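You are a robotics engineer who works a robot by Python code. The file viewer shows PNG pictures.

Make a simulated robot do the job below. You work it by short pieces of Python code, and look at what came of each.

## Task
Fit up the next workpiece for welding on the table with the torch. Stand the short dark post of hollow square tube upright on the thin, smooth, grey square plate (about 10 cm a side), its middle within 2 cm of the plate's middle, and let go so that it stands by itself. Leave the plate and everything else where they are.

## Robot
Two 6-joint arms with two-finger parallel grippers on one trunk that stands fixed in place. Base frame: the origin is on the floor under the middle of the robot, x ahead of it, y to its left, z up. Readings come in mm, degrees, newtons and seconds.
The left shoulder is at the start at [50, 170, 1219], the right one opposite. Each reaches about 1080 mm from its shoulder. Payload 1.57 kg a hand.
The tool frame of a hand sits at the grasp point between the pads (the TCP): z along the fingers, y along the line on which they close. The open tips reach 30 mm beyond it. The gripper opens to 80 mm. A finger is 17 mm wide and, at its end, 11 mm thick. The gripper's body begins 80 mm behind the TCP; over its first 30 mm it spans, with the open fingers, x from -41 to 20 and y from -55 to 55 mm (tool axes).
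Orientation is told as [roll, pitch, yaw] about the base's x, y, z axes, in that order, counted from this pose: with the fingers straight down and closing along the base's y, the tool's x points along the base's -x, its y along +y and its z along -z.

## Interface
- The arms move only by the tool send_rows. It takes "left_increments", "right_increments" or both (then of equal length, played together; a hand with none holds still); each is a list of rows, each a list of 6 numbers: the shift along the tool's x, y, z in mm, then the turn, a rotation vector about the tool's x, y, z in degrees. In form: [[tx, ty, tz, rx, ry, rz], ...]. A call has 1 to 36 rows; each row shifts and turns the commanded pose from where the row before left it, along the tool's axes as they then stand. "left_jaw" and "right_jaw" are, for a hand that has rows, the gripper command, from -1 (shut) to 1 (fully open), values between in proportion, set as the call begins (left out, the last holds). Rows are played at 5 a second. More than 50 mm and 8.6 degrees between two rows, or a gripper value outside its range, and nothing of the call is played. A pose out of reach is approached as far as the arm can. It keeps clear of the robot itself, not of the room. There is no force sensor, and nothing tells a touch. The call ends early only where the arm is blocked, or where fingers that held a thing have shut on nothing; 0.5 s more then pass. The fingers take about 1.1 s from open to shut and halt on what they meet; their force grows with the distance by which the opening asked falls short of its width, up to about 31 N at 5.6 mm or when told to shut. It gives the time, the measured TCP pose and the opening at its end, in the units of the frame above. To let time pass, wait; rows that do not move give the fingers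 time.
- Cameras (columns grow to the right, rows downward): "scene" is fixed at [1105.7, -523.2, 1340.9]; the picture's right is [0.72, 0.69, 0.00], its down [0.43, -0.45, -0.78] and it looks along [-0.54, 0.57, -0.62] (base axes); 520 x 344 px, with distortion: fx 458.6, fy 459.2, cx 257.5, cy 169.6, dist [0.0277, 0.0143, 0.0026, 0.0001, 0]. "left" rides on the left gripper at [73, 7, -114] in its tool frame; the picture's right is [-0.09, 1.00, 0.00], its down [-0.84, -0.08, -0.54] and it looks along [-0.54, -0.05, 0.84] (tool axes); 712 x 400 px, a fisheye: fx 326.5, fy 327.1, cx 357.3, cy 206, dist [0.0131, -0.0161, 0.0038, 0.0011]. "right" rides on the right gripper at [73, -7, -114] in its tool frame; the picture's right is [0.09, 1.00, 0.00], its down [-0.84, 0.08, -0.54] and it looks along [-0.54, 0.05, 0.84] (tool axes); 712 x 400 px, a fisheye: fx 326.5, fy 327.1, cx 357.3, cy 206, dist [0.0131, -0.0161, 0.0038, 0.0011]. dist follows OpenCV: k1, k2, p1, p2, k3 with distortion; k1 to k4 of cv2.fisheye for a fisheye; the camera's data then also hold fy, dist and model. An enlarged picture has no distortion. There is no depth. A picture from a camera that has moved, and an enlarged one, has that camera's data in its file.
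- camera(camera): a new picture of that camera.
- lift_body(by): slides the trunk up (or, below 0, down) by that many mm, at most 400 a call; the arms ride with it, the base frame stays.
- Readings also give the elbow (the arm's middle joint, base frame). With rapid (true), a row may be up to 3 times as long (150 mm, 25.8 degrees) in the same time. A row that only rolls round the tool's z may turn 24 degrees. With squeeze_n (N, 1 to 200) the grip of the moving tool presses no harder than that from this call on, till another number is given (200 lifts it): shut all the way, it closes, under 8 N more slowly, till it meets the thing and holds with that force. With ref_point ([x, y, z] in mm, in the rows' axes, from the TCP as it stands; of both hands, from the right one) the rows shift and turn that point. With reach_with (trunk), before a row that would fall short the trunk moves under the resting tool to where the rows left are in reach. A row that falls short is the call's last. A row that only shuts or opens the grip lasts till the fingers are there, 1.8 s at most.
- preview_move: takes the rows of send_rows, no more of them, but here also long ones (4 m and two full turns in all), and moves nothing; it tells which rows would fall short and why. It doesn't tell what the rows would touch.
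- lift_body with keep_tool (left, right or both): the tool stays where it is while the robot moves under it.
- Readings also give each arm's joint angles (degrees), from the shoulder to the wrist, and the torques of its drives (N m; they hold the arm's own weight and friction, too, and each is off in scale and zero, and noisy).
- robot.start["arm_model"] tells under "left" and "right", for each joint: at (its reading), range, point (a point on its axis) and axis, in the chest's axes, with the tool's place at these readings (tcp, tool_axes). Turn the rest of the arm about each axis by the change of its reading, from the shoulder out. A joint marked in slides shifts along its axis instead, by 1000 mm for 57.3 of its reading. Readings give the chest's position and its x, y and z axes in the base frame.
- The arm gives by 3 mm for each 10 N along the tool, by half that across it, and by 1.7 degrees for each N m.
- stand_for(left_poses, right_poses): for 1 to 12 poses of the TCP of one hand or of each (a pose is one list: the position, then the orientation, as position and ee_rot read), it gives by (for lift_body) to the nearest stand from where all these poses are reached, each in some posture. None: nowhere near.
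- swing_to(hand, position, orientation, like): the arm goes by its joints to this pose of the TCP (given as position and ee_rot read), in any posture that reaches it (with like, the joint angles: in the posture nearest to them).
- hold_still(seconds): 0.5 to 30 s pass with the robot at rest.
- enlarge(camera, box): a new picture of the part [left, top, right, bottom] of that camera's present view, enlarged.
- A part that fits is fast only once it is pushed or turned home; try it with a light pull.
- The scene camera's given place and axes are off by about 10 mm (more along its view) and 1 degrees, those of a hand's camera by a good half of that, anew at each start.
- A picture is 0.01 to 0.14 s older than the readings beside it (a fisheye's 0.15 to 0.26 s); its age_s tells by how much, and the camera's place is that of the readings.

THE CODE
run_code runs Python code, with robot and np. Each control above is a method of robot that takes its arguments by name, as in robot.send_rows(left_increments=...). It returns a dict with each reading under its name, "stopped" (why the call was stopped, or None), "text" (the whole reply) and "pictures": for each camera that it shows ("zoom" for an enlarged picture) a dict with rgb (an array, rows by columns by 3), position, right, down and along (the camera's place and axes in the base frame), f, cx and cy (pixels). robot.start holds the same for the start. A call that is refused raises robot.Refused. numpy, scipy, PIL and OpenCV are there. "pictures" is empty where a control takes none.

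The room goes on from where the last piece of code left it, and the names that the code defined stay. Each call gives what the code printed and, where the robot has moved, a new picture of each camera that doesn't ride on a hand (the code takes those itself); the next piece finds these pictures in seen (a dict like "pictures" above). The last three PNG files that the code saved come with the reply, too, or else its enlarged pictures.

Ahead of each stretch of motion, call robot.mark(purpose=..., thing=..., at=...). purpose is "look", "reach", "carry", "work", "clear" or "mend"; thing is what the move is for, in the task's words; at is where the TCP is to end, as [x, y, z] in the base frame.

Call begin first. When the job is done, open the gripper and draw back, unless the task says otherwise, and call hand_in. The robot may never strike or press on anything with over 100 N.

Request:
begin()

```text
The code runs in /workdir/runs/start0.
time: 0.0
left_position: [792.7, 170.4, 997.0]
left_ee_rot: [0.0, 0.0, 0.0]
left_opening: 80.1
left_joint angles: [0.0, 0.0, 8.9, 10.7, 0.0, -90.0, 0.0]
left_joint torques: [0.01, 0.02, -0.21, 0.12, 0.0, -0.02, 0.0]
left_elbow: [694.5, 168.8, 1220.7]
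right_position: [696.9, -366.7, 996.9]
right_ee_rot: [0.0, 0.0, 0.2]
right_opening: 80.0
right_joint angles: [16.9, 0.0, 7.8, 7.9, 0.0, -89.9, -16.9]
right_joint torques: [-0.1, -0.02, 0.11, 0.12, -0.02, 0.0, -0.02]
right_elbow: [597.7, -336.1, 1220.1]
trunk travel left (down, up): [-724.0, 246.0]
chest position: [2.1, -0.3, 1216.7]
chest axes: [[1.0, 0.0004, -0.0008], [-0.0004, 1.0, 0.0003], [0.0008, -0.0003, 1.0]]
at 0 s; pictures: scene
```

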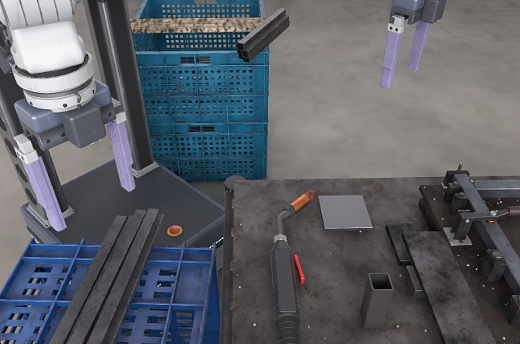

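```python
from PIL import Image
import json
print(robot.start.keys())
print(robot.start['arm_model'])
s=robot.camera(camera='scene')
p=s['pictures']['scene']
print({k:v for k,v in p.items() if k!='rgb'})
Image.fromarray(p['rgb']).resize((1560,1032),Image.LANCZOS).save('scene.png')
for c in ['left','right']:
    r=robot.camera(camera=c)
    q=r['pictures'][c]
    print({k:v for k,v in q.items() if k!='rgb'})
    Image.fromarray(q['rgb']).resize((1424,800),Image.LANCZOS).save(c+'.png')
```

```text
dict_keys(['stopped', 'text', 'time', 'left_position', 'left_ee_rot', 'left_opening', 'left_joint angles', 'left_joint torques', 'left_elbow', 'right_position', 'right_ee_rot', 'right_opening', 'right_joint angles', 'right_joint torques', 'right_elbow', 'trunk travel left (down, up)', 'chest position', 'chest axes', 'pictures', 'arm_model'])
{'left': {'at': [0.0, 0.0, 8.88, 10.75, 0.0, -90.0, 0.0], 'range': [[-107.0, 107.0], [0.0, 0.0], [0.0, 14.0], [0.0, 14.0], [-164.0, 164.0], [-115.0, 115.0], [-172.0, 172.0]], 'point': [[49.1, 170.3, -109.3], [49.0, 170.3, 0.7], [484.0, 170.3, 1.0], [691.6, 170.3, 1.2], [691.6, 170.3, 1.2], [791.6, 170.3, 1.3], [791.7, 170.3, -63.7]], 'axis': [[-0.0008, 0.0003, 1.0], [0.0, 0.0, 0.0], [1.0, 0.0, 0.0008], [1.0, 0.0, 0.0008], [-1.0, 0.0, -0.0008], [0.0, -1.0, 0.0002], [-0.0007, 0.0002, 1.0]], 'slides': [False, False, True, True, False, False, False], 'tcp': [791.8, 170.3, -218.7], 'tool_axes': [[-1.0, 0.0, -0.0007], [0.0, 1.0, -0.0002], [0.0007, -0.0002, -1.0]]}, 'right': {'at': [16.91, 0.0, 7.81, 7.93, 0.01, -89.93, -16.94], 'range': [[-107.0, 107.0], [0.0, 0.0], [0.0, 14.0], [0.0, 14.0], [-164.0, 164.0], [-115.0, 115.0], [-172.0, 172.0]], 'point': [[49.1, -169.7, -109.2], [49.0, -169.7, 0.8], [447.4, -290.8, 1.1], [598.9, -336.8, 1.3], [598.9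, -336.8, 1.3], [694.6, -365.9, 1.3], [694.7, -365.9, -63.7]], 'axis': [[0.0008, -0.0003, -1.0], [0.0, 0.0, 0.0], [0.9568, -0.2908, 0.0009], [0.9568, -0.2908, 0.0009], [0.9568, -0.2908, 0.0009], [-0.2908, -0.9568, -0.0001], [0.0019, -0.0005, -1.0]], 'slides': [False, False, True, True, False, False, False], 'tcp': [695.0, -366.0, -218.7], 'tool_axes': [[-1.0, -0.0006, -0.0019], [-0.0006, 1.0, -0.0005], [0.0019, -0.0005, -1.0]]}}
{'position': array([1105.7, -523.2, 1340.9]), 'right': array([0.721, 0.693, 0.   ]), 'down': array([ 0.4296, -0.447 , -0.7846]), 'along': array([-0.5437,  0.5657, -0.62  ]), 'f': 458.6, 'cx': 257.5, 'cy': 169.6, 'fy': 459.2, 'dist': array([0.0277, 0.0143, 0.0026, 0.0001, 0.    ]), 'model': 'radial', 'age_s': 0.092}
{'position': array([ 719.6,  176.4, 1110.5]), 'right': array([0.0938, 0.9956, 0.001 ]), 'down': array([ 0.8369, -0.0795,  0.5416]), 'along': array([ 0.5392, -0.05  , -0.8407]), 'f': 326.5, 'cx': 357.3, 'cy': 206.0, 'fy': 327.1, 'dist': array([ 0.0131, -0.0161,  0.0038,  0.0011]), 'model': 'fisheye', 'age_s': 0.204}
{'position': array([ 623.8, -373.5, 1112.8]), 'right': array([-9.280e-02,  9.957e-01, -1.000e-04]), 'down': array([0.836 , 0.0779, 0.5433]), 'along': array([ 0.5409,  0.0503, -0.8396]), 'f': 326.5, 'cx': 357.3, 'cy': 206.0, 'fy': 327.1, 'dist': array([ 0.0131, -0.0161,  0.0038,  0.0011]), 'model': 'fisheye', 'age_s': 0.235}
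at 0 s; pictures: scene.png, left.png, right.png
```

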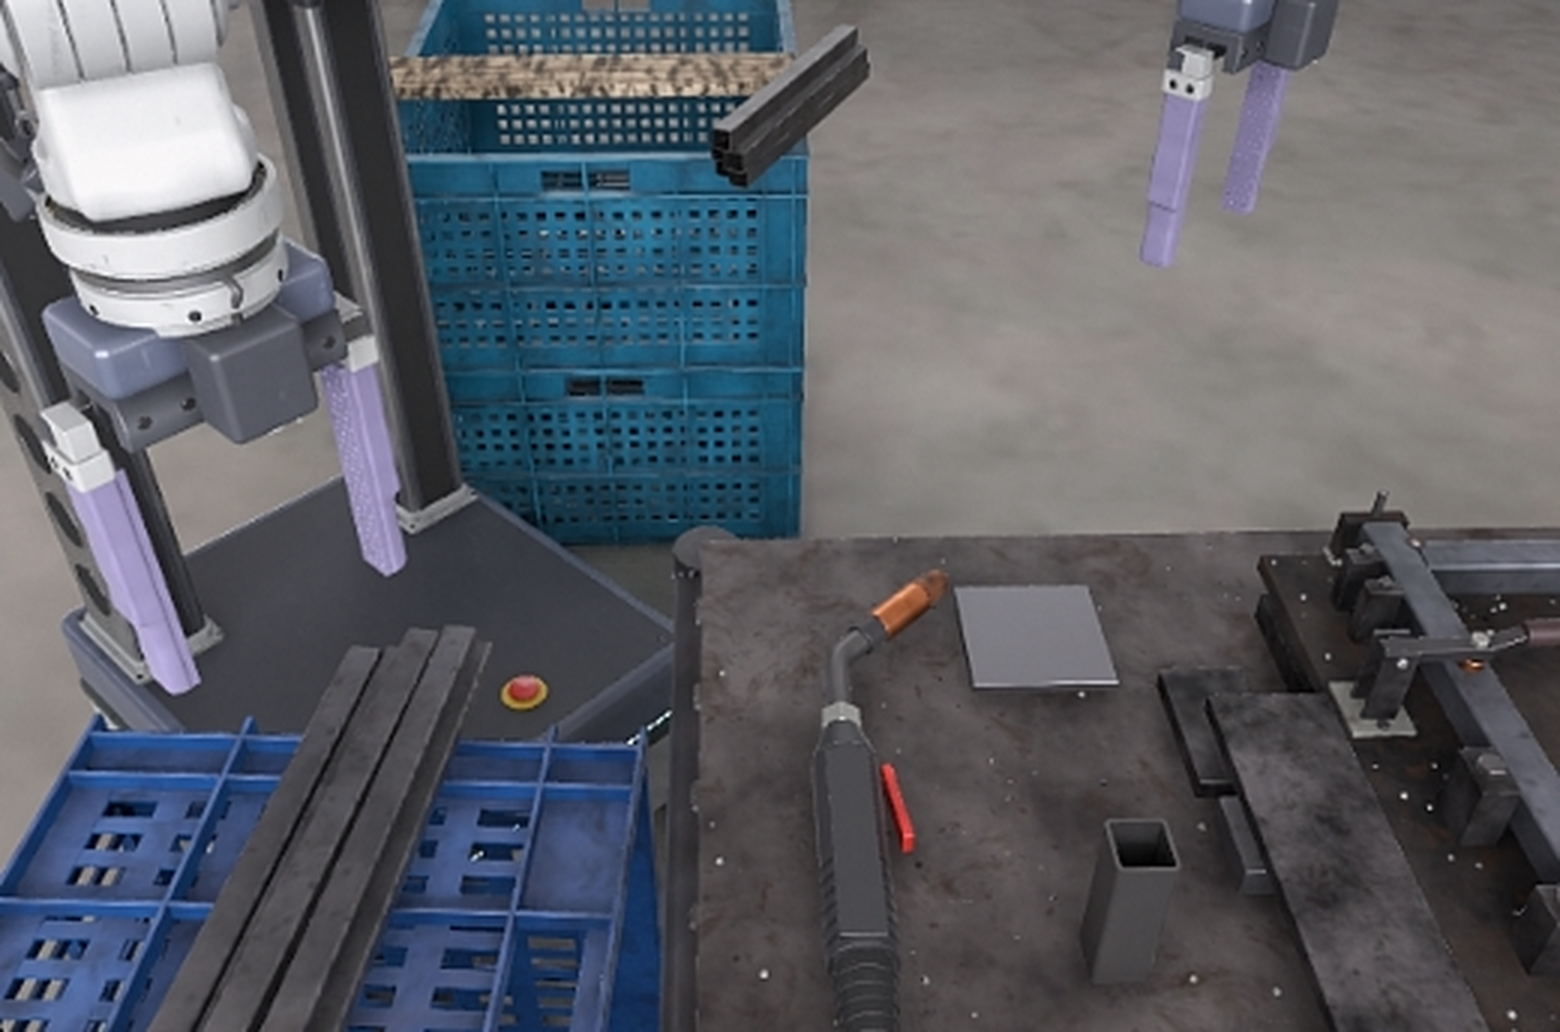

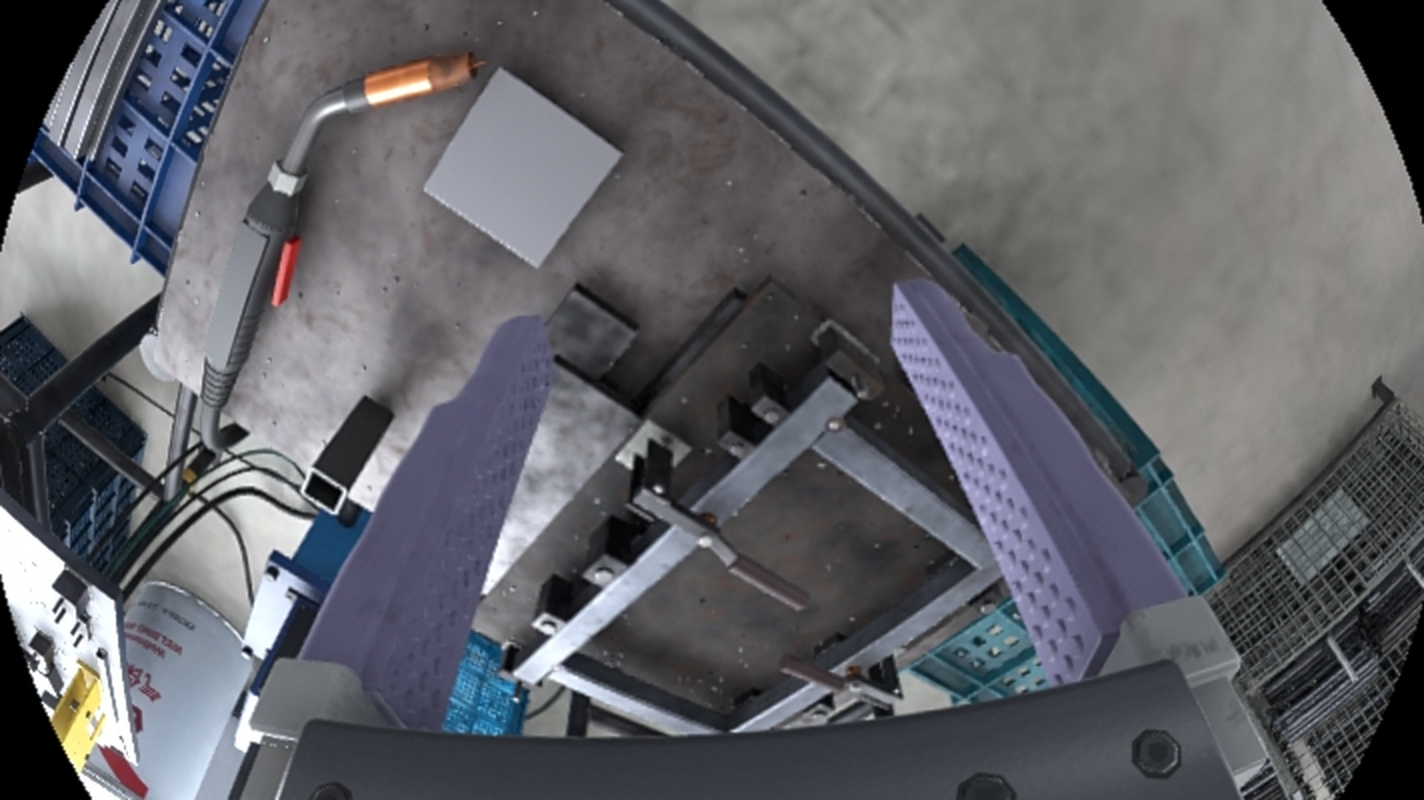

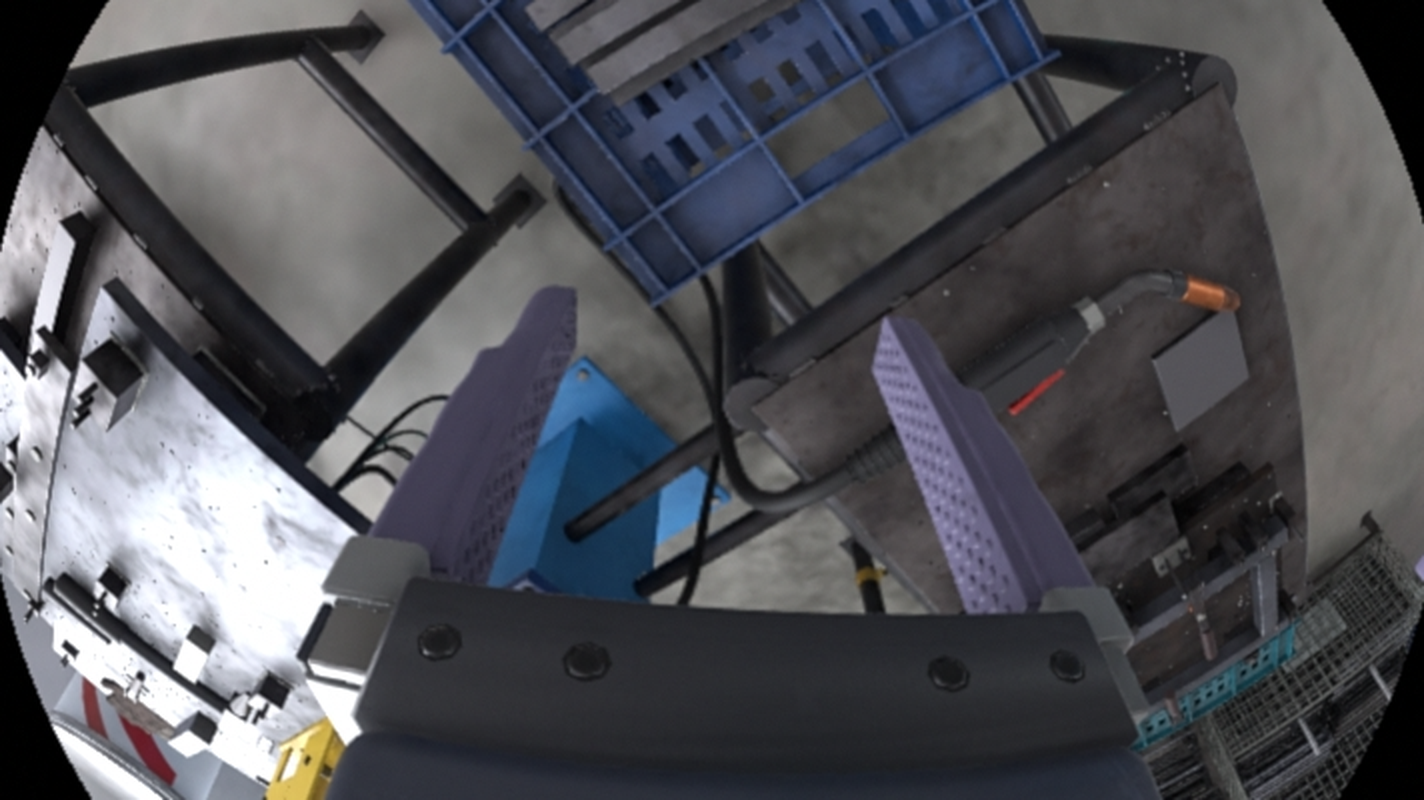

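```python
import cv2
P0={'scene':p,'left':robot.camera(camera='left')['pictures']['left'],'right':robot.camera(camera='right')['pictures']['right']}
def zoom(c,box,name):
    r=robot.enlarge(camera=c,box=box)
    q=r['pictures']['zoom']
    print(name,q['rgb'].shape,{k:v for k,v in q.items() if k!='rgb'})
    Image.fromarray(q['rgb']).save(name+'.png')
    return q
zs_post=zoom('scene',[340,260,420,340],'zs_post')
zs_plate=zoom('scene',[305,175,385,255],'zs_plate')
zl_post=zoom('left',[135,185,215,265],'zl_post')
```

```text
zs_post (347, 520, 3) {'position': array([1105.7, -523.2, 1340.9]), 'right': array([0.721, 0.693, 0.   ]), 'down': array([ 0.4296, -0.447 , -0.7846]), 'along': array([-0.5437,  0.5657, -0.62  ]), 'f': 2006.3, 'cx': -272.6, 'cy': -391.8, 'age_s': 0.092}
zs_plate (347, 520, 3) {'position': array([1105.7, -523.2, 1340.9]), 'right': array([0.721, 0.693, 0.   ]), 'down': array([ 0.4296, -0.447 , -0.7846]), 'along': array([-0.5437,  0.5657, -0.62  ]), 'f': 1994.1, 'cx': -119.8, 'cy': -23.1, 'age_s': 0.092}
zl_post (712, 712, 3) {'position': array([ 719.6,  176.4, 1110.5]), 'right': array([0.0938, 0.9956, 0.001 ]), 'down': array([ 0.8369, -0.0795,  0.5416]), 'along': array([ 0.5392, -0.05  , -0.8407]), 'f': 2019.9, 'cx': 1651.3, 'cy': 214.2, 'age_s': 0.204}
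at 0 s; pictures: zs_post.png, zs_plate.png, zl_post.png
```

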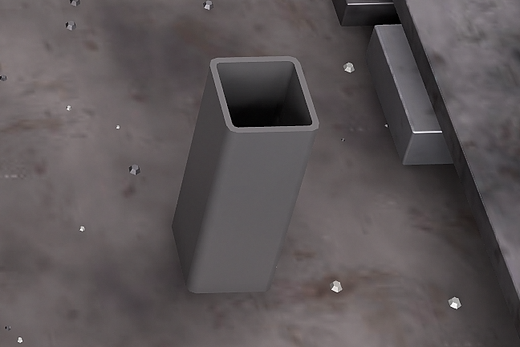

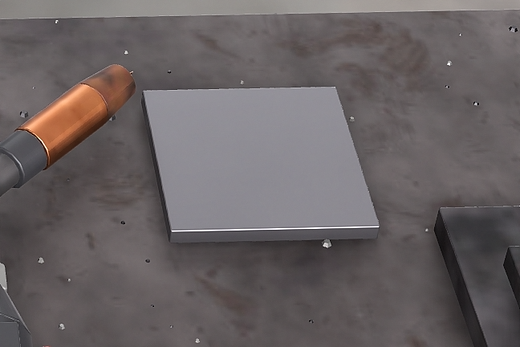

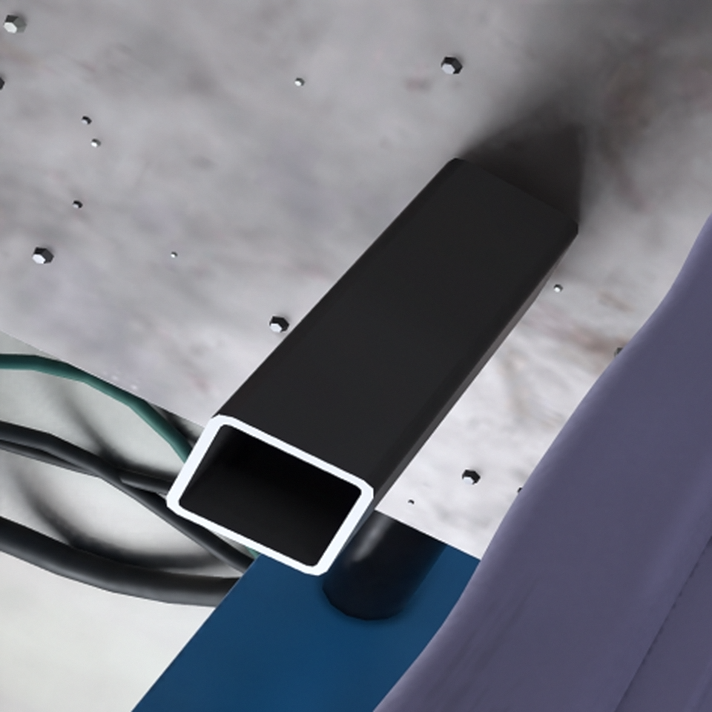

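```python
zl_plate=zoom('left',[200,20,325,145],'zl_plate')
zr_plate=zoom('right',[555,130,645,220],'zr_plate')
```

```text
zl_plate (712, 712, 3) {'position': array([ 719.6,  176.4, 1110.5]), 'right': array([0.0938, 0.9956, 0.001 ]), 'down': array([ 0.8369, -0.0795,  0.5416]), 'along': array([ 0.5392, -0.05  , -0.8407]), 'f': 1390.6, 'cx': 838.6, 'cy': 974.6, 'age_s': 0.204}
zr_plate (712, 712, 3) {'position': array([ 623.8, -373.5, 1112.8]), 'right': array([-9.280e-02,  9.957e-01, -1.000e-04]), 'down': array([0.836 , 0.0779, 0.5433]), 'along': array([ 0.5409,  0.0503, -0.8396]), 'f': 1292.5, 'cx': -892.3, 'cy': 529.7, 'age_s': 0.235}
at 0 s; pictures: zl_plate.png, zr_plate.png
```

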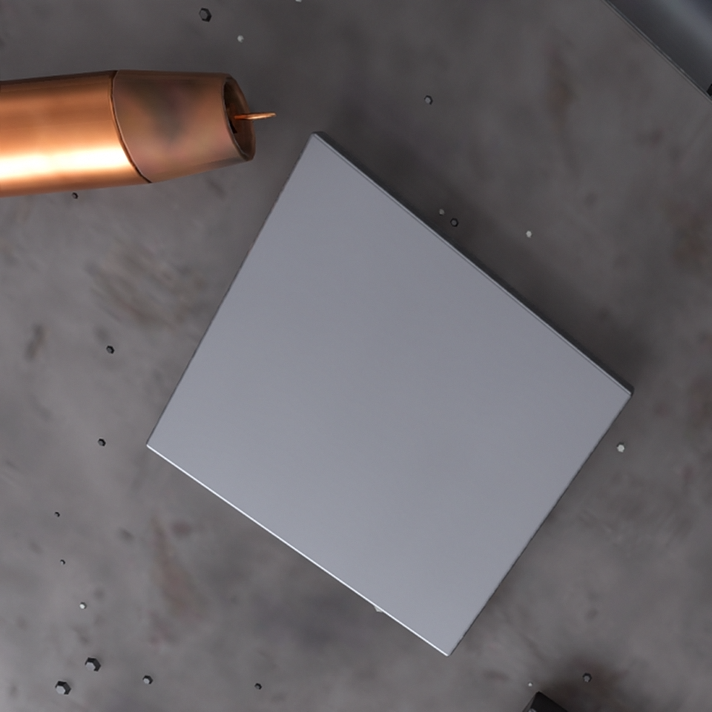

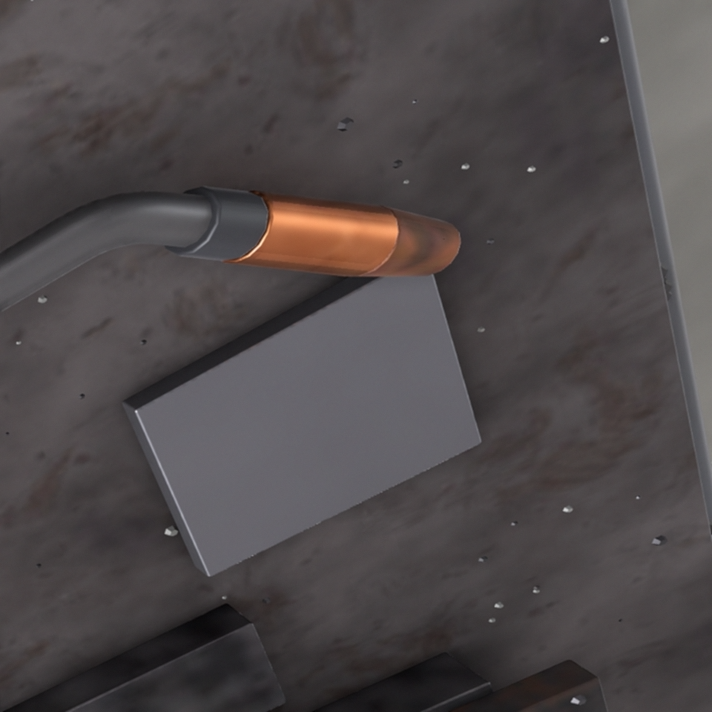

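```python
def ray(q,u,v):
    if q.get('model')=='fisheye':
        K=np.array([[q['f'],0,q['cx']],[0,q['fy'],q['cy']],[0,0,1]])
        x,y=cv2.fisheye.undistortPoints(np.array([[[u,v]]],float),K,np.array(q['dist'],float))[0,0]
    elif q.get('model')=='radial':
        K=np.array([[q['f'],0,q['cx']],[0,q['fy'],q['cy']],[0,0,1]])
        x,y=cv2.undistortPoints(np.array([[[u,v]]],float),K,np.array(q['dist'],float))[0,0]
    else:
        x=(u-q['cx'])/q['f'];y=(v-q['cy'])/q.get('fy',q['f'])
    d=x*np.array(q['right'])+y*np.array(q['down'])+np.array(q['along'])
    return np.array(q['position'],float),d/np.linalg.norm(d)
def tri(obs):
    A=np.zeros((3,3));b=np.zeros(3);R=[ray(*o) for o in obs]
    for o,d in R:
        M=np.eye(3)-np.outer(d,d);A+=M;b+=M@o
    X=np.linalg.solve(A,b)
    return X,[round(float(np.linalg.norm(np.cross(X-o,d))),1) for o,d in R]
def onz(q,u,v,z):
    o,d=ray(q,u,v);return o+d*(z-o[2])/d[2]
np.set_printoptions(precision=1,suppress=True)
pl={'A':[(zs_plate,142.5,91),(zl_plate,313,134)],
'B':[(zs_plate,335.5,87.5),(zl_plate,631,394),(zr_plate,481,441)],
'C':[(zs_plate,379,227),(zl_plate,448,655),(zr_plate,210,575)],
'D':[(zs_plate,171,231),(zl_plate,147,445),(zr_plate,136,410)]}
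PL={}
for k,o in pl.items():
    X,e=tri(o);PL[k]=X;print(k,X,e)
    if len(o)==3: print('   LR',tri(o[1:]), 'SL',tri(o[:2]))
ks='ABCD'
print([np.linalg.norm(PL[ks[i]]-PL[ks[(i+1)%4]]) for i in range(4)])
po={'a':[(zs_post,209,58),(zl_post,216,412)],
'b':[(zs_post,297,56),(zl_post,378,488)],
'c':[(zs_post,321,130),(zl_post,323,579)],
'd':[(zs_post,228,132),(zl_post,163,503)]}
PO={}
for k,o in po.items():
    X,e=tri(o);PO[k]=X;print(k,X,e)
ks='abcd'
print([np.linalg.norm(PO[ks[i]]-PO[ks[(i+1)%4]]) for i in range(4)])
# spatter
print(tri([(zs_post,134,170),(zl_post,451,66)]))
print(tri([(zs_post,336,287),(zl_post,278,325)]))
print(tri([(zs_post,455,303),(zl_post,471,477)]))
print(tri([(zs_plate,352,119),(zl_plate,621,448)]))
print(tri([(zs_plate,327,244),(zl_plate,379,608),(zr_plate,171,532)]))
```

```text
A [718.4  54.  733.2] [0.5, 0.5]
B [785.3 114.2 731.2] [5.6, 4.5, 8.8]
   LR (array([788.7, 115.3, 723.9]), [5.5, 5.5]) SL (array([781. , 117.5, 733.3]), [0.8, 0.8])
C [847.7  51.3 731.7] [4.7, 3.4, 6.7]
   LR (array([851.2,  51.2, 725.7]), [3.7, 3.7]) SL (array([844.4,  54.6, 733.4]), [0.4, 0.4])
D [785.4 -12.1 732.8] [4.0, 3.8, 6.6]
   LR (array([787.4, -12.8, 728.3]), [4.4, 4.4]) SL (array([782.1,  -8.9, 733.7]), [0.1, 0.1])
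[np.float64(89.99384029489343), np.float64(88.5926316216255), np.float64(88.92175759821322), np.float64(94.05966380934015)]
a [ 925.4 -107.8  817.7] [0.1, 0.1]
b [945.9 -86.6 817.3] [0.4, 0.4]
c [ 967.1 -107.2  817.4] [0.4, 0.4]
d [ 945.9 -128.5  817.4] [0.1, 0.1]
[np.float64(29.478570410362465), np.float64(29.565518725294524), np.float64(30.05684091921708), np.float64(29.13354570174476)]
(array([903.1, -99.4, 728.1]), [0.3, 0.3])
(array([ 967.3, -129.1,  762.4]), [24.9, 24.9])
(array([1004.8, -106.9,  764.1]), [18.1, 18.1])
(array([795.1, 111.5, 726.6]), [0.8, 0.8])
(array([834.6,  33.4, 725.7]), [4.5, 3.5, 6.7])
at 0 s; pictures: none, as the robot has not moved
```

```python
from scipy.spatial.transform import Rotation as Rot
R0=np.diag([-1.,1,-1])
def Rm(e): return Rot.from_euler('xyz',e,degrees=True).as_matrix()@R0
def eul(R): return Rot.from_matrix(R@R0.T).as_euler('xyz',degrees=True)
for e in ([0,0,-44],[0,-15,-44],[0,-20,-44],[0,-25,-44]):
    print(e,Rm(e)[:,2]*100)
    try:
        r=robot.stand_for(left_poses=[[946,-107.5,800]+e,[781.5,54,806]+e]);print('L',r['text'])
    except Exception as ex: print(ex)
for e in ([0,0,46],[0,-10,46],[0,-15,46]):
    try:
        r=robot.stand_for(right_poses=[[946,-107.5,800]+e,[781.5,54,806]+e]);print('R',e,r['text'])
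    except Exception as ex: print(ex)
for d in (10,30,60,150):
    print(d,robot.preview_move(left_increments=[[0,0,d,0,0,0]])['text'])
zs_cr=zoom('scene',[0,190,230,344],'zs_cr')
zr_cr=zoom('right',[200,0,440,200],'zr_cr')
```

```text
[0, 0, -44] [   0.    0. -100.]
L by: None
[0, -15, -44] [ 18.6 -18.  -96.6]
L by: None
[0, -20, -44] [ 24.6 -23.8 -94. ]
L by: None
[0, -25, -44] [ 30.4 -29.4 -90.6]
L by: None
R [0, 0, 46] by: None
R [0, -10, 46] by: None
R [0, -15, 46] by: None
10 left hand would fall short: row 1 (row 1: the arm can't take that pose from this posture; short by 10.0 mm and 0.0 degrees; no clear posture reaches the last pose from here; with reach_with the robot looks for a place from which the rows are in reach)
30 left hand would fall short: row 1 (row 1: the arm can't take that pose from this posture; short by 29.0 mm and 0.0 degrees; no clear posture reaches the last pose from here; with reach_with the robot looks for a place from which the rows are in reach)
60 left hand would fall short: row 1 (row 1: the arm can't take that pose from this posture; short by 59.0 mm and 0.0 degrees; no clear posture reaches the last pose from here; with reach_with the robot looks for a place from which the rows are in reach)
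150 left hand would fall short: row 1 (row 1: the arm can't take that pose from this posture; short by 149.0 mm and 0.0 degrees; the last pose is in reach with the trunk moved by -150.0 mm; with reach_with the robot looks for a place from which the rows are in reach)
zs_cr (347, 520, 3) {'position': array([1105.7, -523.2, 1340.9]), 'right': array([0.7, 0.7, 0. ]), 'down': array([ 0.4, -0.4, -0.8]), 'along': array([-0.5,  0.6, -0.6]), 'f': 1038.4, 'cx': 579.4, 'cy': -44.9, 'age_s': 0.092}
zr_cr (712, 712, 3) {'position': array([ 623.8, -373.5, 1112.8]), 'right': array([-0.1,  1. , -0. ]), 'down': array([0.8, 0.1, 0.5]), 'along': array([ 0.5,  0.1, -0.8]), 'f': 779.3, 'cx': 478.2, 'cy': 675.7, 'age_s': 0.235}
at 0 s; pictures: scene, zs_cr.png, zr_cr.png
```

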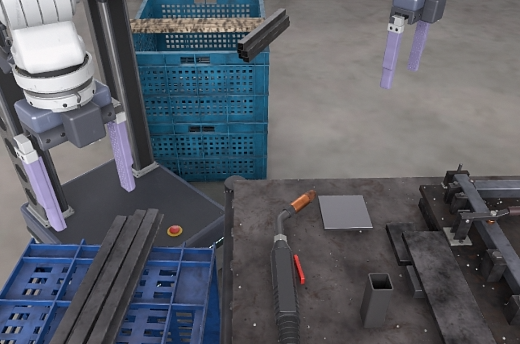

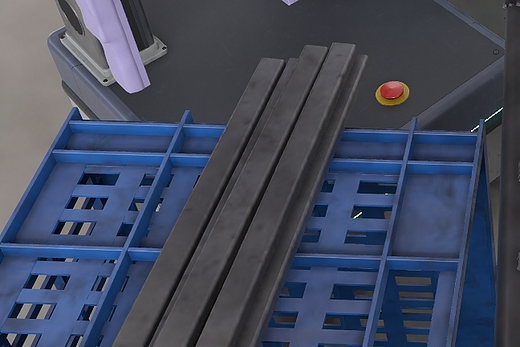

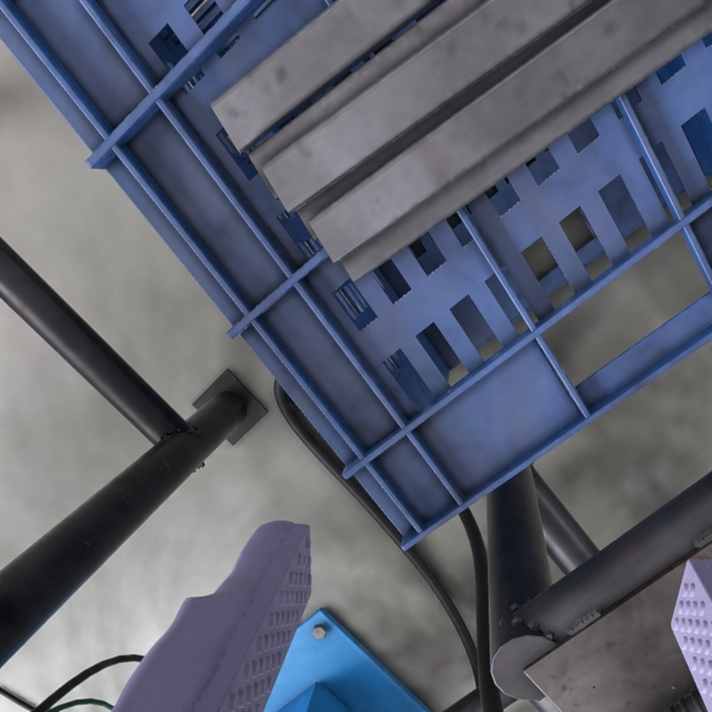

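```python
zr_cr2=zoom('right',[400,0,560,130],'zr_cr2')
for e in ([0,0,-44],[0,-15,-44],[0,-20,-44],[0,-25,-44],[0,-30,-44]):
    print('L',e,[robot.stand_for(left_poses=[pp+e])['text'] for pp in ([946,-107.5,800],[781.5,54,806])])
for e in ([0,0,46],[0,-10,46],[0,-15,46],[0,-10,-44]):
    print('R',e,[robot.stand_for(right_poses=[pp+e])['text'] for pp in ([946,-107.5,800],[781.5,54,806])])
print(tri([(zs_cr,482,121),(P0['right'],529,26.5)]))
```

```text
zr_cr2 (712, 712, 3) {'position': array([ 623.8, -373.5, 1112.8]), 'right': array([-0.1,  1. , -0. ]), 'down': array([0.8, 0.1, 0.5]), 'along': array([ 0.5,  0.1, -0.8]), 'f': 991.1, 'cx': -133.0, 'cy': 902.3, 'age_s': 0.235}
L [0, 0, -44] ['by: None', 'by: None']
L [0, -15, -44] ['by: None', 'by: -200.0']
L [0, -20, -44] ['by: None', 'by: None']
L [0, -25, -44] ['by: None', 'by: None']
L [0, -30, -44] ['by: None', 'by: None']
R [0, 0, 46] ['by: None', 'by: None']
R [0, -10, 46] ['by: None', 'by: None']
R [0, -15, 46] ['by: None', 'by: -200.0']
R [0, -10, -44] ['by: None', 'by: None']
(array([ 587.5, -113.7,  629. ]), [0.5, 0.5])
at 0 s; pictures: scene, zr_cr2.png
```

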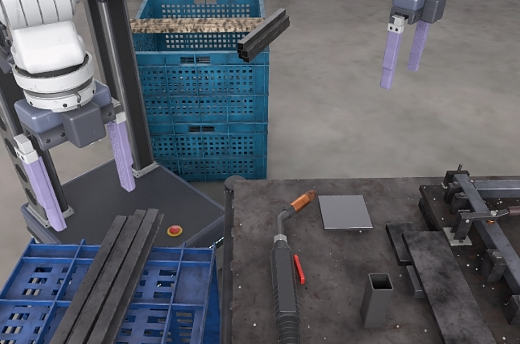

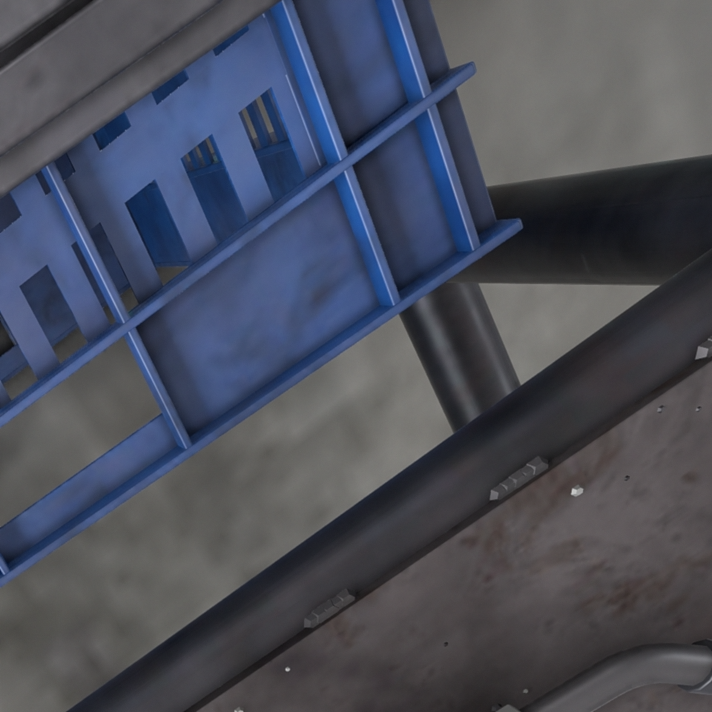

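```python
def plane(q,a,b):
    o,d1=ray(q,*a);_,d2=ray(q,*b);n=np.cross(d1,d2);return o,n/np.linalg.norm(n)
def onplane(q,u,v,pl):
    o,d=ray(q,u,v);return o+d*((pl[0]-o)@pl[1])/(d@pl[1])
# tubes on crate: left edge of leftmost top tube
pl1=plane(zs_cr,(263,58),(112,345))
print('tubes',onplane(zr_cr,211,103,pl1),onplane(zr_cr,305,0,pl1))
def height(q,top,bot,z0):
    B=onz(q,*bot,z0);o,d=ray(q,*top)
    t=((B-o)[:2]@d[:2])/(d[:2]@d[:2]);return B,(o+t*d)[2]-z0
print('bar',height(zs_post,(412,132),(403,164),727))
print('post',height(zs_post,(228,132),(188,294),727))
ze=zoom('scene',[318,218,348,238],'ze')
ze2=zoom('scene',[350,218,380,238],'ze2')
zs_fix=zoom('scene',[370,200,520,344],'zs_fix')
for t in (17,20,22):
    z=1018-220*np.cos(np.radians(t))
    print(t,z,[robot.stand_for(left_poses=[pp+[0,-t,-44]])['text'] for pp in ([946,-107.5,z],[953,-112,z],[781.5,54,z])])
def rows_from(poses,p0,Rr):
    rows=[];pp=np.array(p0,float)
    for pn,Rn in poses:
        rows.append([float(x) for x in np.r_[Rr.T@(pn-pp),Rot.from_matrix(Rr.T@Rn).as_rotvec(degrees=True)]]);pp=pn;Rr=Rn
    return rows
st=robot.start
p0=np.array(st['left_position']);Rs=Rm(st['left_ee_rot'])
N=12;poses=[]
for i in range(1,N+1):
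    s=i/N;s=s*s*(3-2*s)
    t=20*s
    pp=p0+(np.array([946,-107.5,p0[2]])-p0)*s
    pp[2]=p0[2]+220*(1-np.cos(np.radians(t)))
    poses.append((pp,Rm([0,-t,-44.3*s])))
rows1=rows_from(poses,p0,Rs)
print(np.array(rows1))
print(robot.preview_move(left_increments=rows1)['text'])
```

```text
tubes [ 608.5 -501.9  656.3] [ 564.7 -459.8  638.4]
bar (array([972.3, -28.2, 727. ]), np.float64(18.395319111466392))
post (array([ 945.8, -127.8,  727. ]), np.float64(89.5788049993696))
ze (347, 520, 3) {'position': array([1105.7, -523.2, 1340.9]), 'right': array([0.7, 0.7, 0. ]), 'down': array([ 0.4, -0.4, -0.8]), 'along': array([-0.5,  0.6, -0.6]), 'f': 7326.6, 'cx': -943.8, 'cy': -755.7, 'age_s': 0.092}
ze2 (347, 520, 3) {'position': array([1105.7, -523.2, 1340.9]), 'right': array([0.7, 0.7, 0. ]), 'down': array([ 0.4, -0.4, -0.8]), 'along': array([-0.5,  0.6, -0.6]), 'f': 7326.6, 'cx': -1452.9, 'cy': -754.4, 'age_s': 0.092}
zs_fix (347, 520, 3) {'position': array([1105.7, -523.2, 1340.9]), 'right': array([0.7, 0.7, 0. ]), 'down': array([ 0.4, -0.4, -0.8]), 'along': array([-0.5,  0.6, -0.6]), 'f': 1112.6, 'cx': -111.8, 'cy': -72.1, 'age_s': 0.092}
17 807.6129536881322 ['by: None', 'by: None', 'by: -200.0']
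20 811.2676234271001 ['by: None', 'by: None', 'by: -200.0']
22 814.0195519953068 ['by: None', 'by: None', 'by: -200.0']
[[ -3.   -5.5  -0.    0.   -0.4   0.9]
 [ -8.6 -15.   -0.    0.   -1.1   2.4]
 [-13.9 -22.1   0.1   0.1  -1.6   3.6]
 [-19.1 -26.5   0.5   0.3  -2.1   4.6]
 [-24.  -28.3   1.2   0.6  -2.3   5.1]
 [-28.  -27.5   2.2   0.8  -2.5   5.4]
 [-30.4 -24.7   3.5   1.1  -2.5   5.4]
 [-30.7 -20.5   4.6   1.2  -2.3   5. ]
 [-28.4 -15.5   5.3   1.2  -2.1   4.4]
 [-23.4 -10.5   5.1   1.1  -1.6   3.5]
 [-15.8  -5.9   3.9   0.8  -1.1   2.3]
 [ -5.8  -1.9   1.5   0.3  -0.4   0.8]]
every row is in reach
at 0 s; pictures: scene, ze.png, ze2.png, zs_fix.png
```

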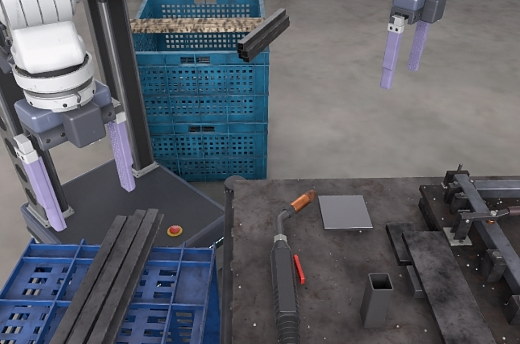

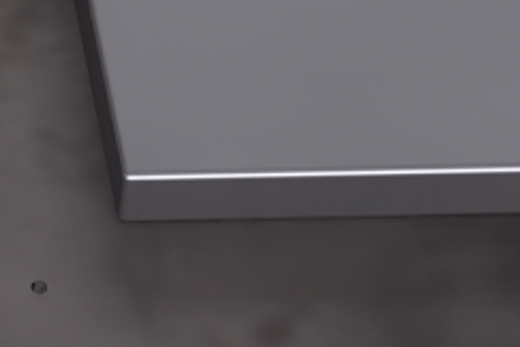

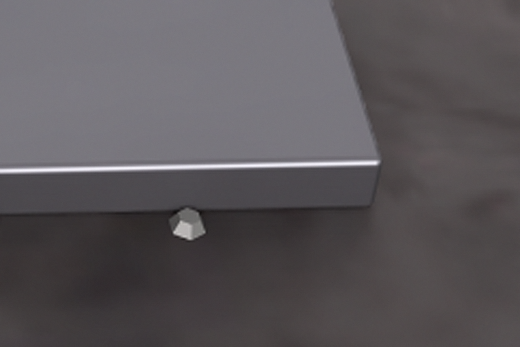

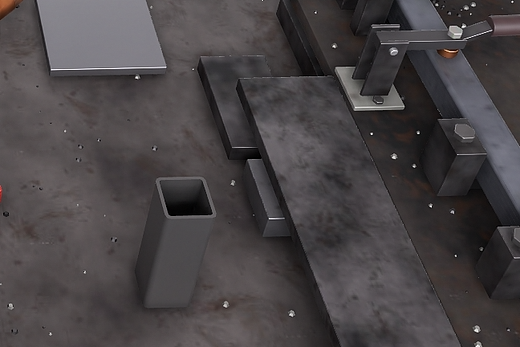

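```python
print(height(ze,(127,176),(121,220),727),height(ze2,(378,161),(372,206),727))
def way(goal,tilt,yaw,N=12):
    poses=[]
    for i in range(1,N+1):
        s=i/N;s=s*s*(3-2*s)
        t=tilt*s
        pp=p0+(np.array([goal[0],goal[1],p0[2]])-p0)*s
        pp[2]=p0[2]+220*(1-np.cos(np.radians(t)))
        poses.append((pp,Rm([0,-t,yaw*s])))
    return rows_from(poses,p0,Rs),poses[-1][0]
for tilt in (20,22,25):
    for ex in (0,8,15,22,30):
        rw,_=way((946+ex*0.96,-107.5-ex*0.28),tilt,-44.3)
        print(tilt,ex,robot.preview_move(left_increments=rw)['text'][:150])
```

```text
(array([782.3,  -8.9, 727. ]), np.float64(7.218420461814617)) (array([844.3,  54.1, 727. ]), np.float64(7.233664616830765))
20 0 every row is in reach
20 8 left hand would fall short: row 12 (row 12: joint 2, 3 at its end (1 is at the shoulder); short by 8.0 mm and 1.0 degrees; no clear posture reaches th
20 15 left hand would fall short: row 11, 12 (row 11: joint 2, 3 at its end (1 is at the shoulder); short by 15.0 mm and 2.0 degrees; no clear posture reach
20 22 left hand would fall short: row 10, 11, 12 (row 10: joint 2, 3 at its end (1 is at the shoulder); short by 10.0 mm and 1.0 degrees; no clear posture r
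20 30 left hand would fall short: row 10, 11, 12 (row 10: joint 2, 3 at its end (1 is at the shoulder); short by 23.0 mm and 3.0 degrees; no clear posture r
22 0 every row is in reach
22 8 every row is in reach
22 15 left hand would fall short: row 11, 12 (row 11: joint 2, 3 at its end (1 is at the shoulder); short by 5.0 mm and 1.0 degrees; no clear posture reache
22 22 left hand would fall short: row 11, 12 (row 11: joint 2, 3 at its end (1 is at the shoulder); short by 16.0 mm and 2.0 degrees; no clear posture reach
22 30 left hand would fall short: row 10, 11, 12 (row 10: joint 2, 3 at its end (1 is at the shoulder); short by 10.0 mm and 1.0 degrees; no clear posture r
25 0 every row is in reach
25 8 every row is in reach
25 15 every row is in reach
25 22 left hand would fall short: row 12 (row 12: joint 2, 3 at its end (1 is at the shoulder); short by 8.0 mm and 1.0 degrees; no clear posture reaches th
25 30 left hand would fall short: row 11, 12 (row 11: joint 2, 3 at its end (1 is at the shoulder); short by 14.0 mm and 2.0 degrees; no clear posture reach
at 0 s; pictures: scene
```

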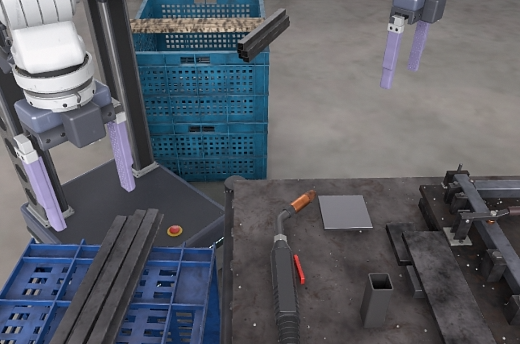

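```python
rw,g=way((946,-107.5),25,-44.3)
robot.mark(purpose='reach',thing='short dark post of hollow square tube',at=[946,-107.5,797])
r=robot.send_rows(left_increments=rw)
print(r['text'])
L1=robot.camera(camera='left')['pictures']['left']
Image.fromarray(L1['rgb']).resize((1424,800),Image.LANCZOS).save('left.png')
def proj(q,X):
    d=np.array(X,float)-q['position'];c=np.array([d@q['right'],d@q['down'],d@q['along']])
    K=np.array([[q['f'],0,q['cx']],[0,q.get('fy',q['f']),q['cy']],[0,0,1]])
    if q.get('model')=='fisheye': return cv2.fisheye.projectPoints(c.reshape(1,1,3),np.zeros(3),np.zeros(3),K,np.array(q['dist'],float))[0].ravel()
    if q.get('model')=='radial': return cv2.projectPoints(c.reshape(1,1,3),np.zeros(3),np.zeros(3),K,np.array(q['dist'],float))[0].ravel()
    return (K@c/c[2])[:2]
u,v=proj(L1,[946,-107.5,785]);print(u,v)
z1_post=zoom('left',[int(u-45),max(0,int(v-45)),int(u+45),max(0,int(v-45))+90],'z1_post')
```

```text
time: 2.5
left_position: [913.5, -43.6, 1009.6]
left_ee_rot: [0.1, -19.4, -34.4]
left_opening: 80.1
left_joint angles: [-12.2, 0.0, 11.1, 12.9, 7.5, -71.9, -23.3]
left_joint torques: [0.37, 0.02, -0.28, -0.29, 0.24, 0.36, 0.03]
left_elbow: [751.7, 19.1, 1219.0]
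left hand out of reach, approached as far as the arm can: row 9 (row 9: the arm can't take that pose from this posture; short by 23.0 mm and 3.0 degrees)
right_position: [696.2, -366.9, 997.0]
right_ee_rot: [0.0, 0.0, 0.2]
right_opening: 80.0
right_joint angles: [16.9, 0.0, 7.8, 7.9, 0.0, -90.0, -17.0]
right_joint torques: [-0.1, -0.02, -0.39, 0.06, -0.02, 0.0, -0.02]
right_elbow: [599.1, -337.0, 1217.2]
left joints allow a turn about the tool's z of: [140.0, -190.0]
trunk travel left (down, up): [-724.0, 246.0]
chest position: [2.2, -0.7, 1216.7]
chest axes: [[1.0, -0.0001, -0.0009], [0.0001, 1.0, 0.0005], [0.0009, -0.0005, 1.0]]
325.2769904471313 76.87889176289588
z1_post (712, 712, 3) {'position': array([ 826.7,   20.3, 1091.7]), 'right': array([0.6, 0.8, 0. ]), 'down': array([ 0.5, -0.4,  0.8]), 'along': array([ 0.6, -0.5, -0.6]), 'f': 2108.0, 'cx': 592.2, 'cy': 1272.3, 'age_s': 0.225}
at 2 s; pictures: scene, left.png, z1_post.png
```

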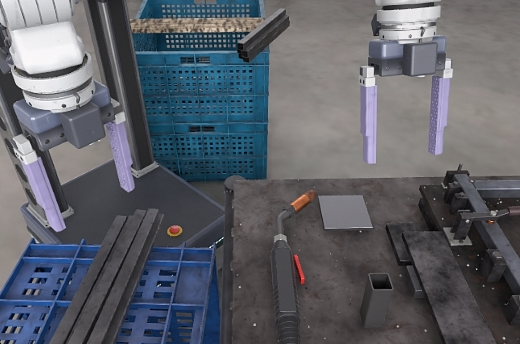

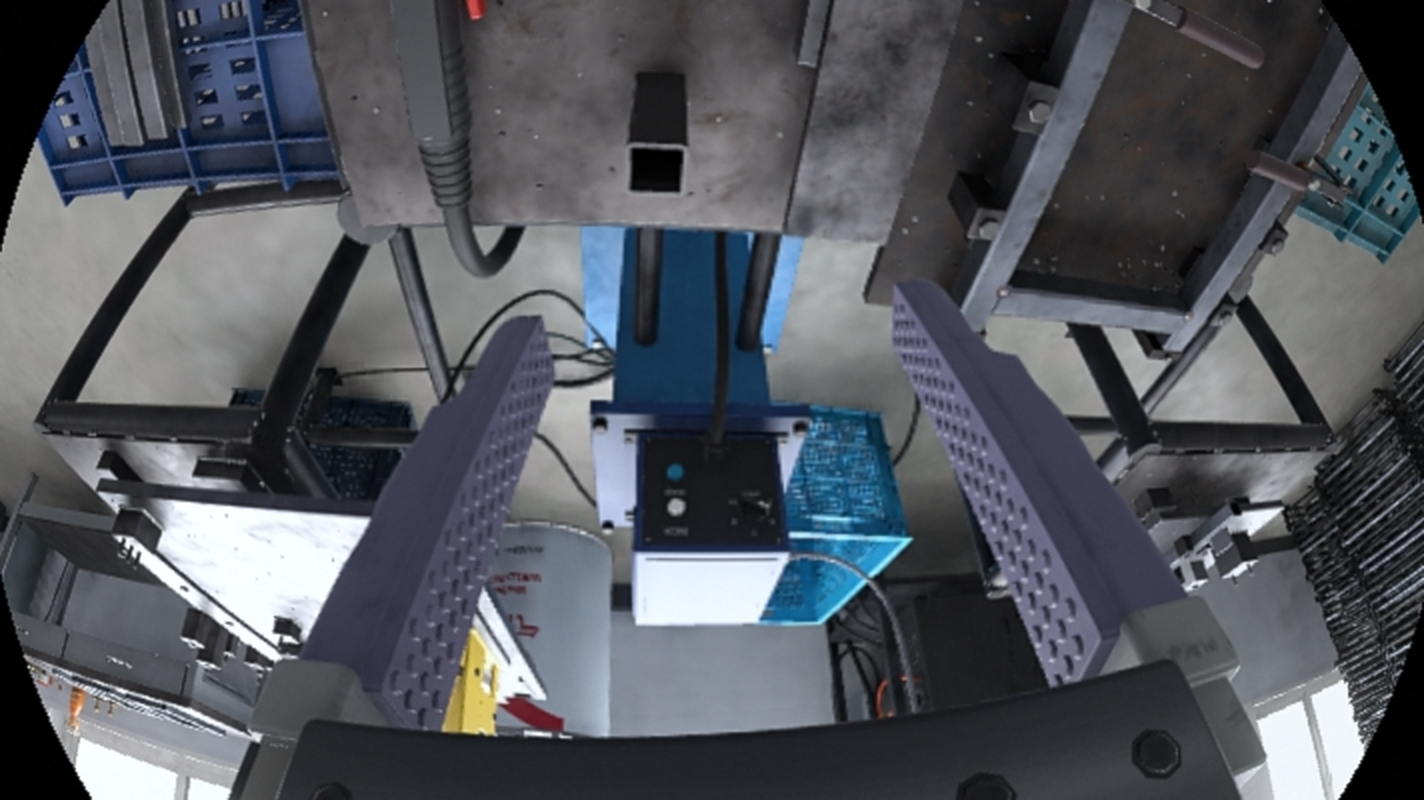

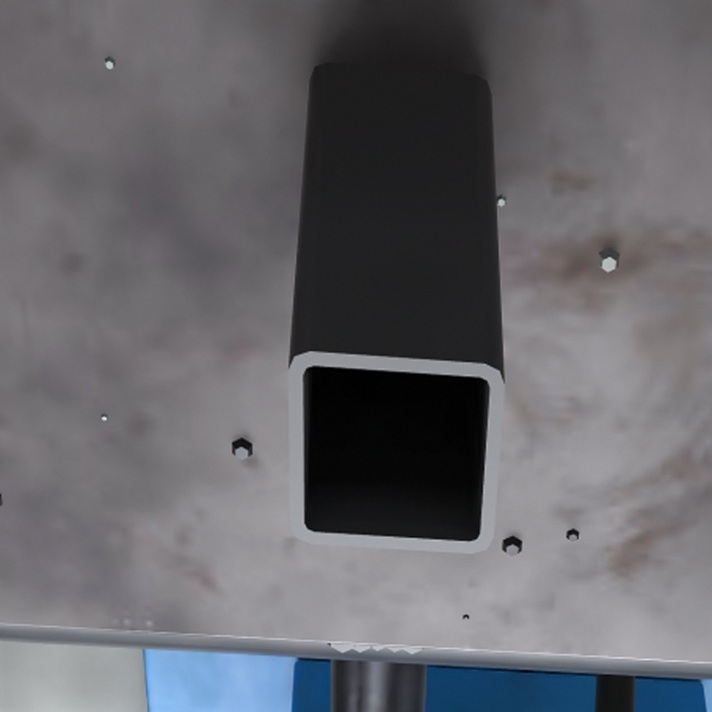

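```python
c1={'a':(288,350),'b':(505,363),'c':(492,554),'d':(291,543)}
for k in 'abcd':
    o=po[k]+[(z1_post,)+c1[k]]
    print(k,tri(o),'LL',tri(o[1:]),'z817',onz(z1_post,*c1[k],817.4))
print(onz(z1_post,312,61,727.4),onz(z1_post,491,74,727.4))
AM=robot.start['arm_model']['left']
def fk(q):
    T=np.eye(4)
    for i in range(7):
        a=np.array(AM['axis'][i],float);d=q[i]-AM['at'][i];M=np.eye(4)
        if np.linalg.norm(a)<.5: continue
        a/=np.linalg.norm(a)
        if AM['slides'][i]: M[:3,3]=a*d*1000/57.3
        else:
            R=Rot.from_rotvec(a*d,degrees=True).as_matrix();pt=np.array(AM['point'][i]);M[:3,:3]=R;M[:3,3]=pt-R@pt
        T=T@M
    return T[:3,:3]@np.array(AM['tcp'])+T[:3,3],T[:3,:3]@np.array(AM['tool_axes']).T
pp,RR=fk(r['left_joint angles']);CA=np.array(r['chest axes']).T
print(CA@pp+r['chest position'],eul(CA@RR))
def way2(r,goal,tilt,yaw,N):
    pa=np.array(r['left_position']);ea=np.array(r['left_ee_rot']);Ra=Rm(ea);eb=np.array([0,-tilt,yaw])
    wz=pa[2]-220*Ra[2,2];poses=[]
    for i in range(1,N+1):
        s=i/N;s=s*s*(3-2*s)
        R=Rm(ea+(eb-ea)*s);pp=pa.copy();pp[:2]+=(np.array(goal[:2])-pa[:2])*s;pp[2]=wz+220*R[2,2]
        poses.append((pp,R))
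    return rows_from(poses,pa,Ra),poses[-1][0]
print(robot.preview_move(left_increments=[[0]*6])['text'])
rw,g=way2(r,(946,-107.5),25,-44.3,7);print(np.array(rw),g)
print(robot.preview_move(left_increments=rw)['text'])
```

```text
a (array([ 924. , -104.1,  815.6]), [1.7, 4.2, 4.6]) LL (array([915.2, -92. , 833.5]), [0.9, 0.9]) z817 [921.5 -98.5 817.4]
b (array([944.5, -82.8, 815.3]), [1.8, 4.1, 4.5]) LL (array([934.8, -72.2, 832.9]), [0.6, 0.6]) z817 [941.9 -77.4 817.4]
c (array([ 965.8, -103.7,  815.3]), [1.6, 4.0, 4.3]) LL (array([954.6, -91.7, 833.1]), [0.5, 0.5]) z817 [962.8 -98.3 817.4]
d (array([ 944.8, -125.2,  815.2]), [1.4, 3.9, 4.2]) LL (array([ 935. , -112.1,  832.7]), [1.1, 1.1]) z817 [ 942.4 -119.4  817.4]
[921.  -99.6 727.4] [941.1 -78.8 727.4]
[ 912.6  -44.6 1010. ] [  0.1 -19.5 -34.3]
every row is in reach
[[ -3.4  -1.9   0.8   0.2  -0.3   0.5]
 [ -8.9  -4.8   2.    0.5  -0.8   1.3]
 [-12.2  -6.3   3.    0.7  -1.1   1.8]
 [-13.5  -6.4   3.5   0.8  -1.2   1.9]
 [-12.6  -5.4   3.5   0.8  -1.1   1.8]
 [ -9.3  -3.6   2.7   0.6  -0.8   1.3]
 [ -3.6  -1.3   1.1   0.2  -0.3   0.5]] [ 946.  -107.5 1017.7]
left hand would fall short: row 5 (row 5: joint 3 at its end (1 is at the shoulder); short by 13.0 mm and 2.0 degrees; no clear posture reaches the last pose from here; with reach_with the robot looks for a place from which the rows are in reach)
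at 2 s; pictures: scene
```

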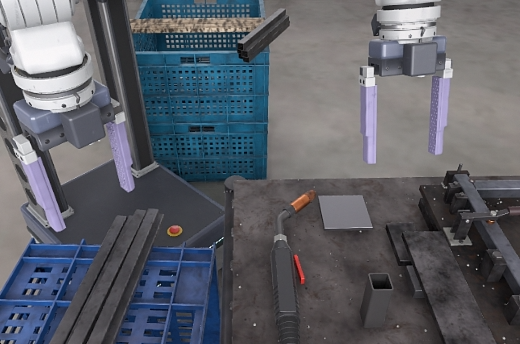

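```python
rr=robot.camera(camera='left');print(rr['text']);print(rr.keys())
L1b=rr['pictures']['left']
np.set_printoptions(precision=3,suppress=True)
for q in (L1,z1_post,L1b): print(q['position'],q['right'],q['along'])
z1b_post=zoom('left',[280,31,370,121],'z1b_post')
np.set_printoptions(precision=1,suppress=True)
for tilt in (25,27,30,33):
  for N in (3,5,8):
    rw,g=way2(r,(944,-103),tilt,-44.3,N)
    print(tilt,N,robot.preview_move(left_increments=rw)['text'][:140])
```

```text
taken
dict_keys(['stopped', 'text', 'taken', 'pictures'])
[ 826.7   20.3 1091.7] [0.633 0.773 0.034] [ 0.625 -0.484 -0.613]
[ 826.7   20.3 1091.7] [0.633 0.773 0.034] [ 0.625 -0.484 -0.613]
[ 826.7   20.3 1091.7] [0.633 0.773 0.034] [ 0.625 -0.484 -0.613]
z1b_post (712, 712, 3) {'position': array([ 826.7,   20.3, 1091.7]), 'right': array([0.633, 0.773, 0.034]), 'down': array([ 0.458, -0.409,  0.79 ]), 'along': array([ 0.625, -0.484, -0.613]), 'f': 2108.0, 'cx': 592.2, 'cy': 1272.3, 'age_s': 0.225}
25 3 every row is in reach
25 5 left hand would fall short: row 5 (row 5: joint 3 at its end (1 is at the shoulder); short by 6.0 mm and 1.0 degrees; no clear posture reach
25 8 left hand would fall short: row 5 (row 5: joint 3 at its end (1 is at the shoulder); short by 11.0 mm and 2.0 degrees; no clear posture reac
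27 3 every row is in reach
27 5 left hand would fall short: row 5 (row 5: joint 3 at its end (1 is at the shoulder); short by 6.0 mm and 1.0 degrees; no clear posture reach
27 8 left hand would fall short: row 5 (row 5: joint 3 at its end (1 is at the shoulder); short by 11.0 mm and 2.0 degrees; no clear posture reac
30 3 every row is in reach
30 5 left hand would fall short: row 5 (row 5: joint 3 at its end (1 is at the shoulder); short by 6.0 mm and 2.0 degrees; no clear posture reach
30 8 left hand would fall short: row 5 (row 5: the arm is stretched; short by 11.0 mm and 3.0 degrees; no clear posture reaches the last pose fro
33 3 every row is in reach
33 5 left hand would fall short: row 5 (row 5: the arm is stretched; short by 6.0 mm and 2.0 degrees; no clear posture reaches the last pose from
33 8 left hand would fall short: row 5 (row 5: the arm is stretched; short by 11.0 mm and 3.0 degrees; no clear posture reaches the last pose fro
at 2 s; pictures: scene, z1b_post.png
```

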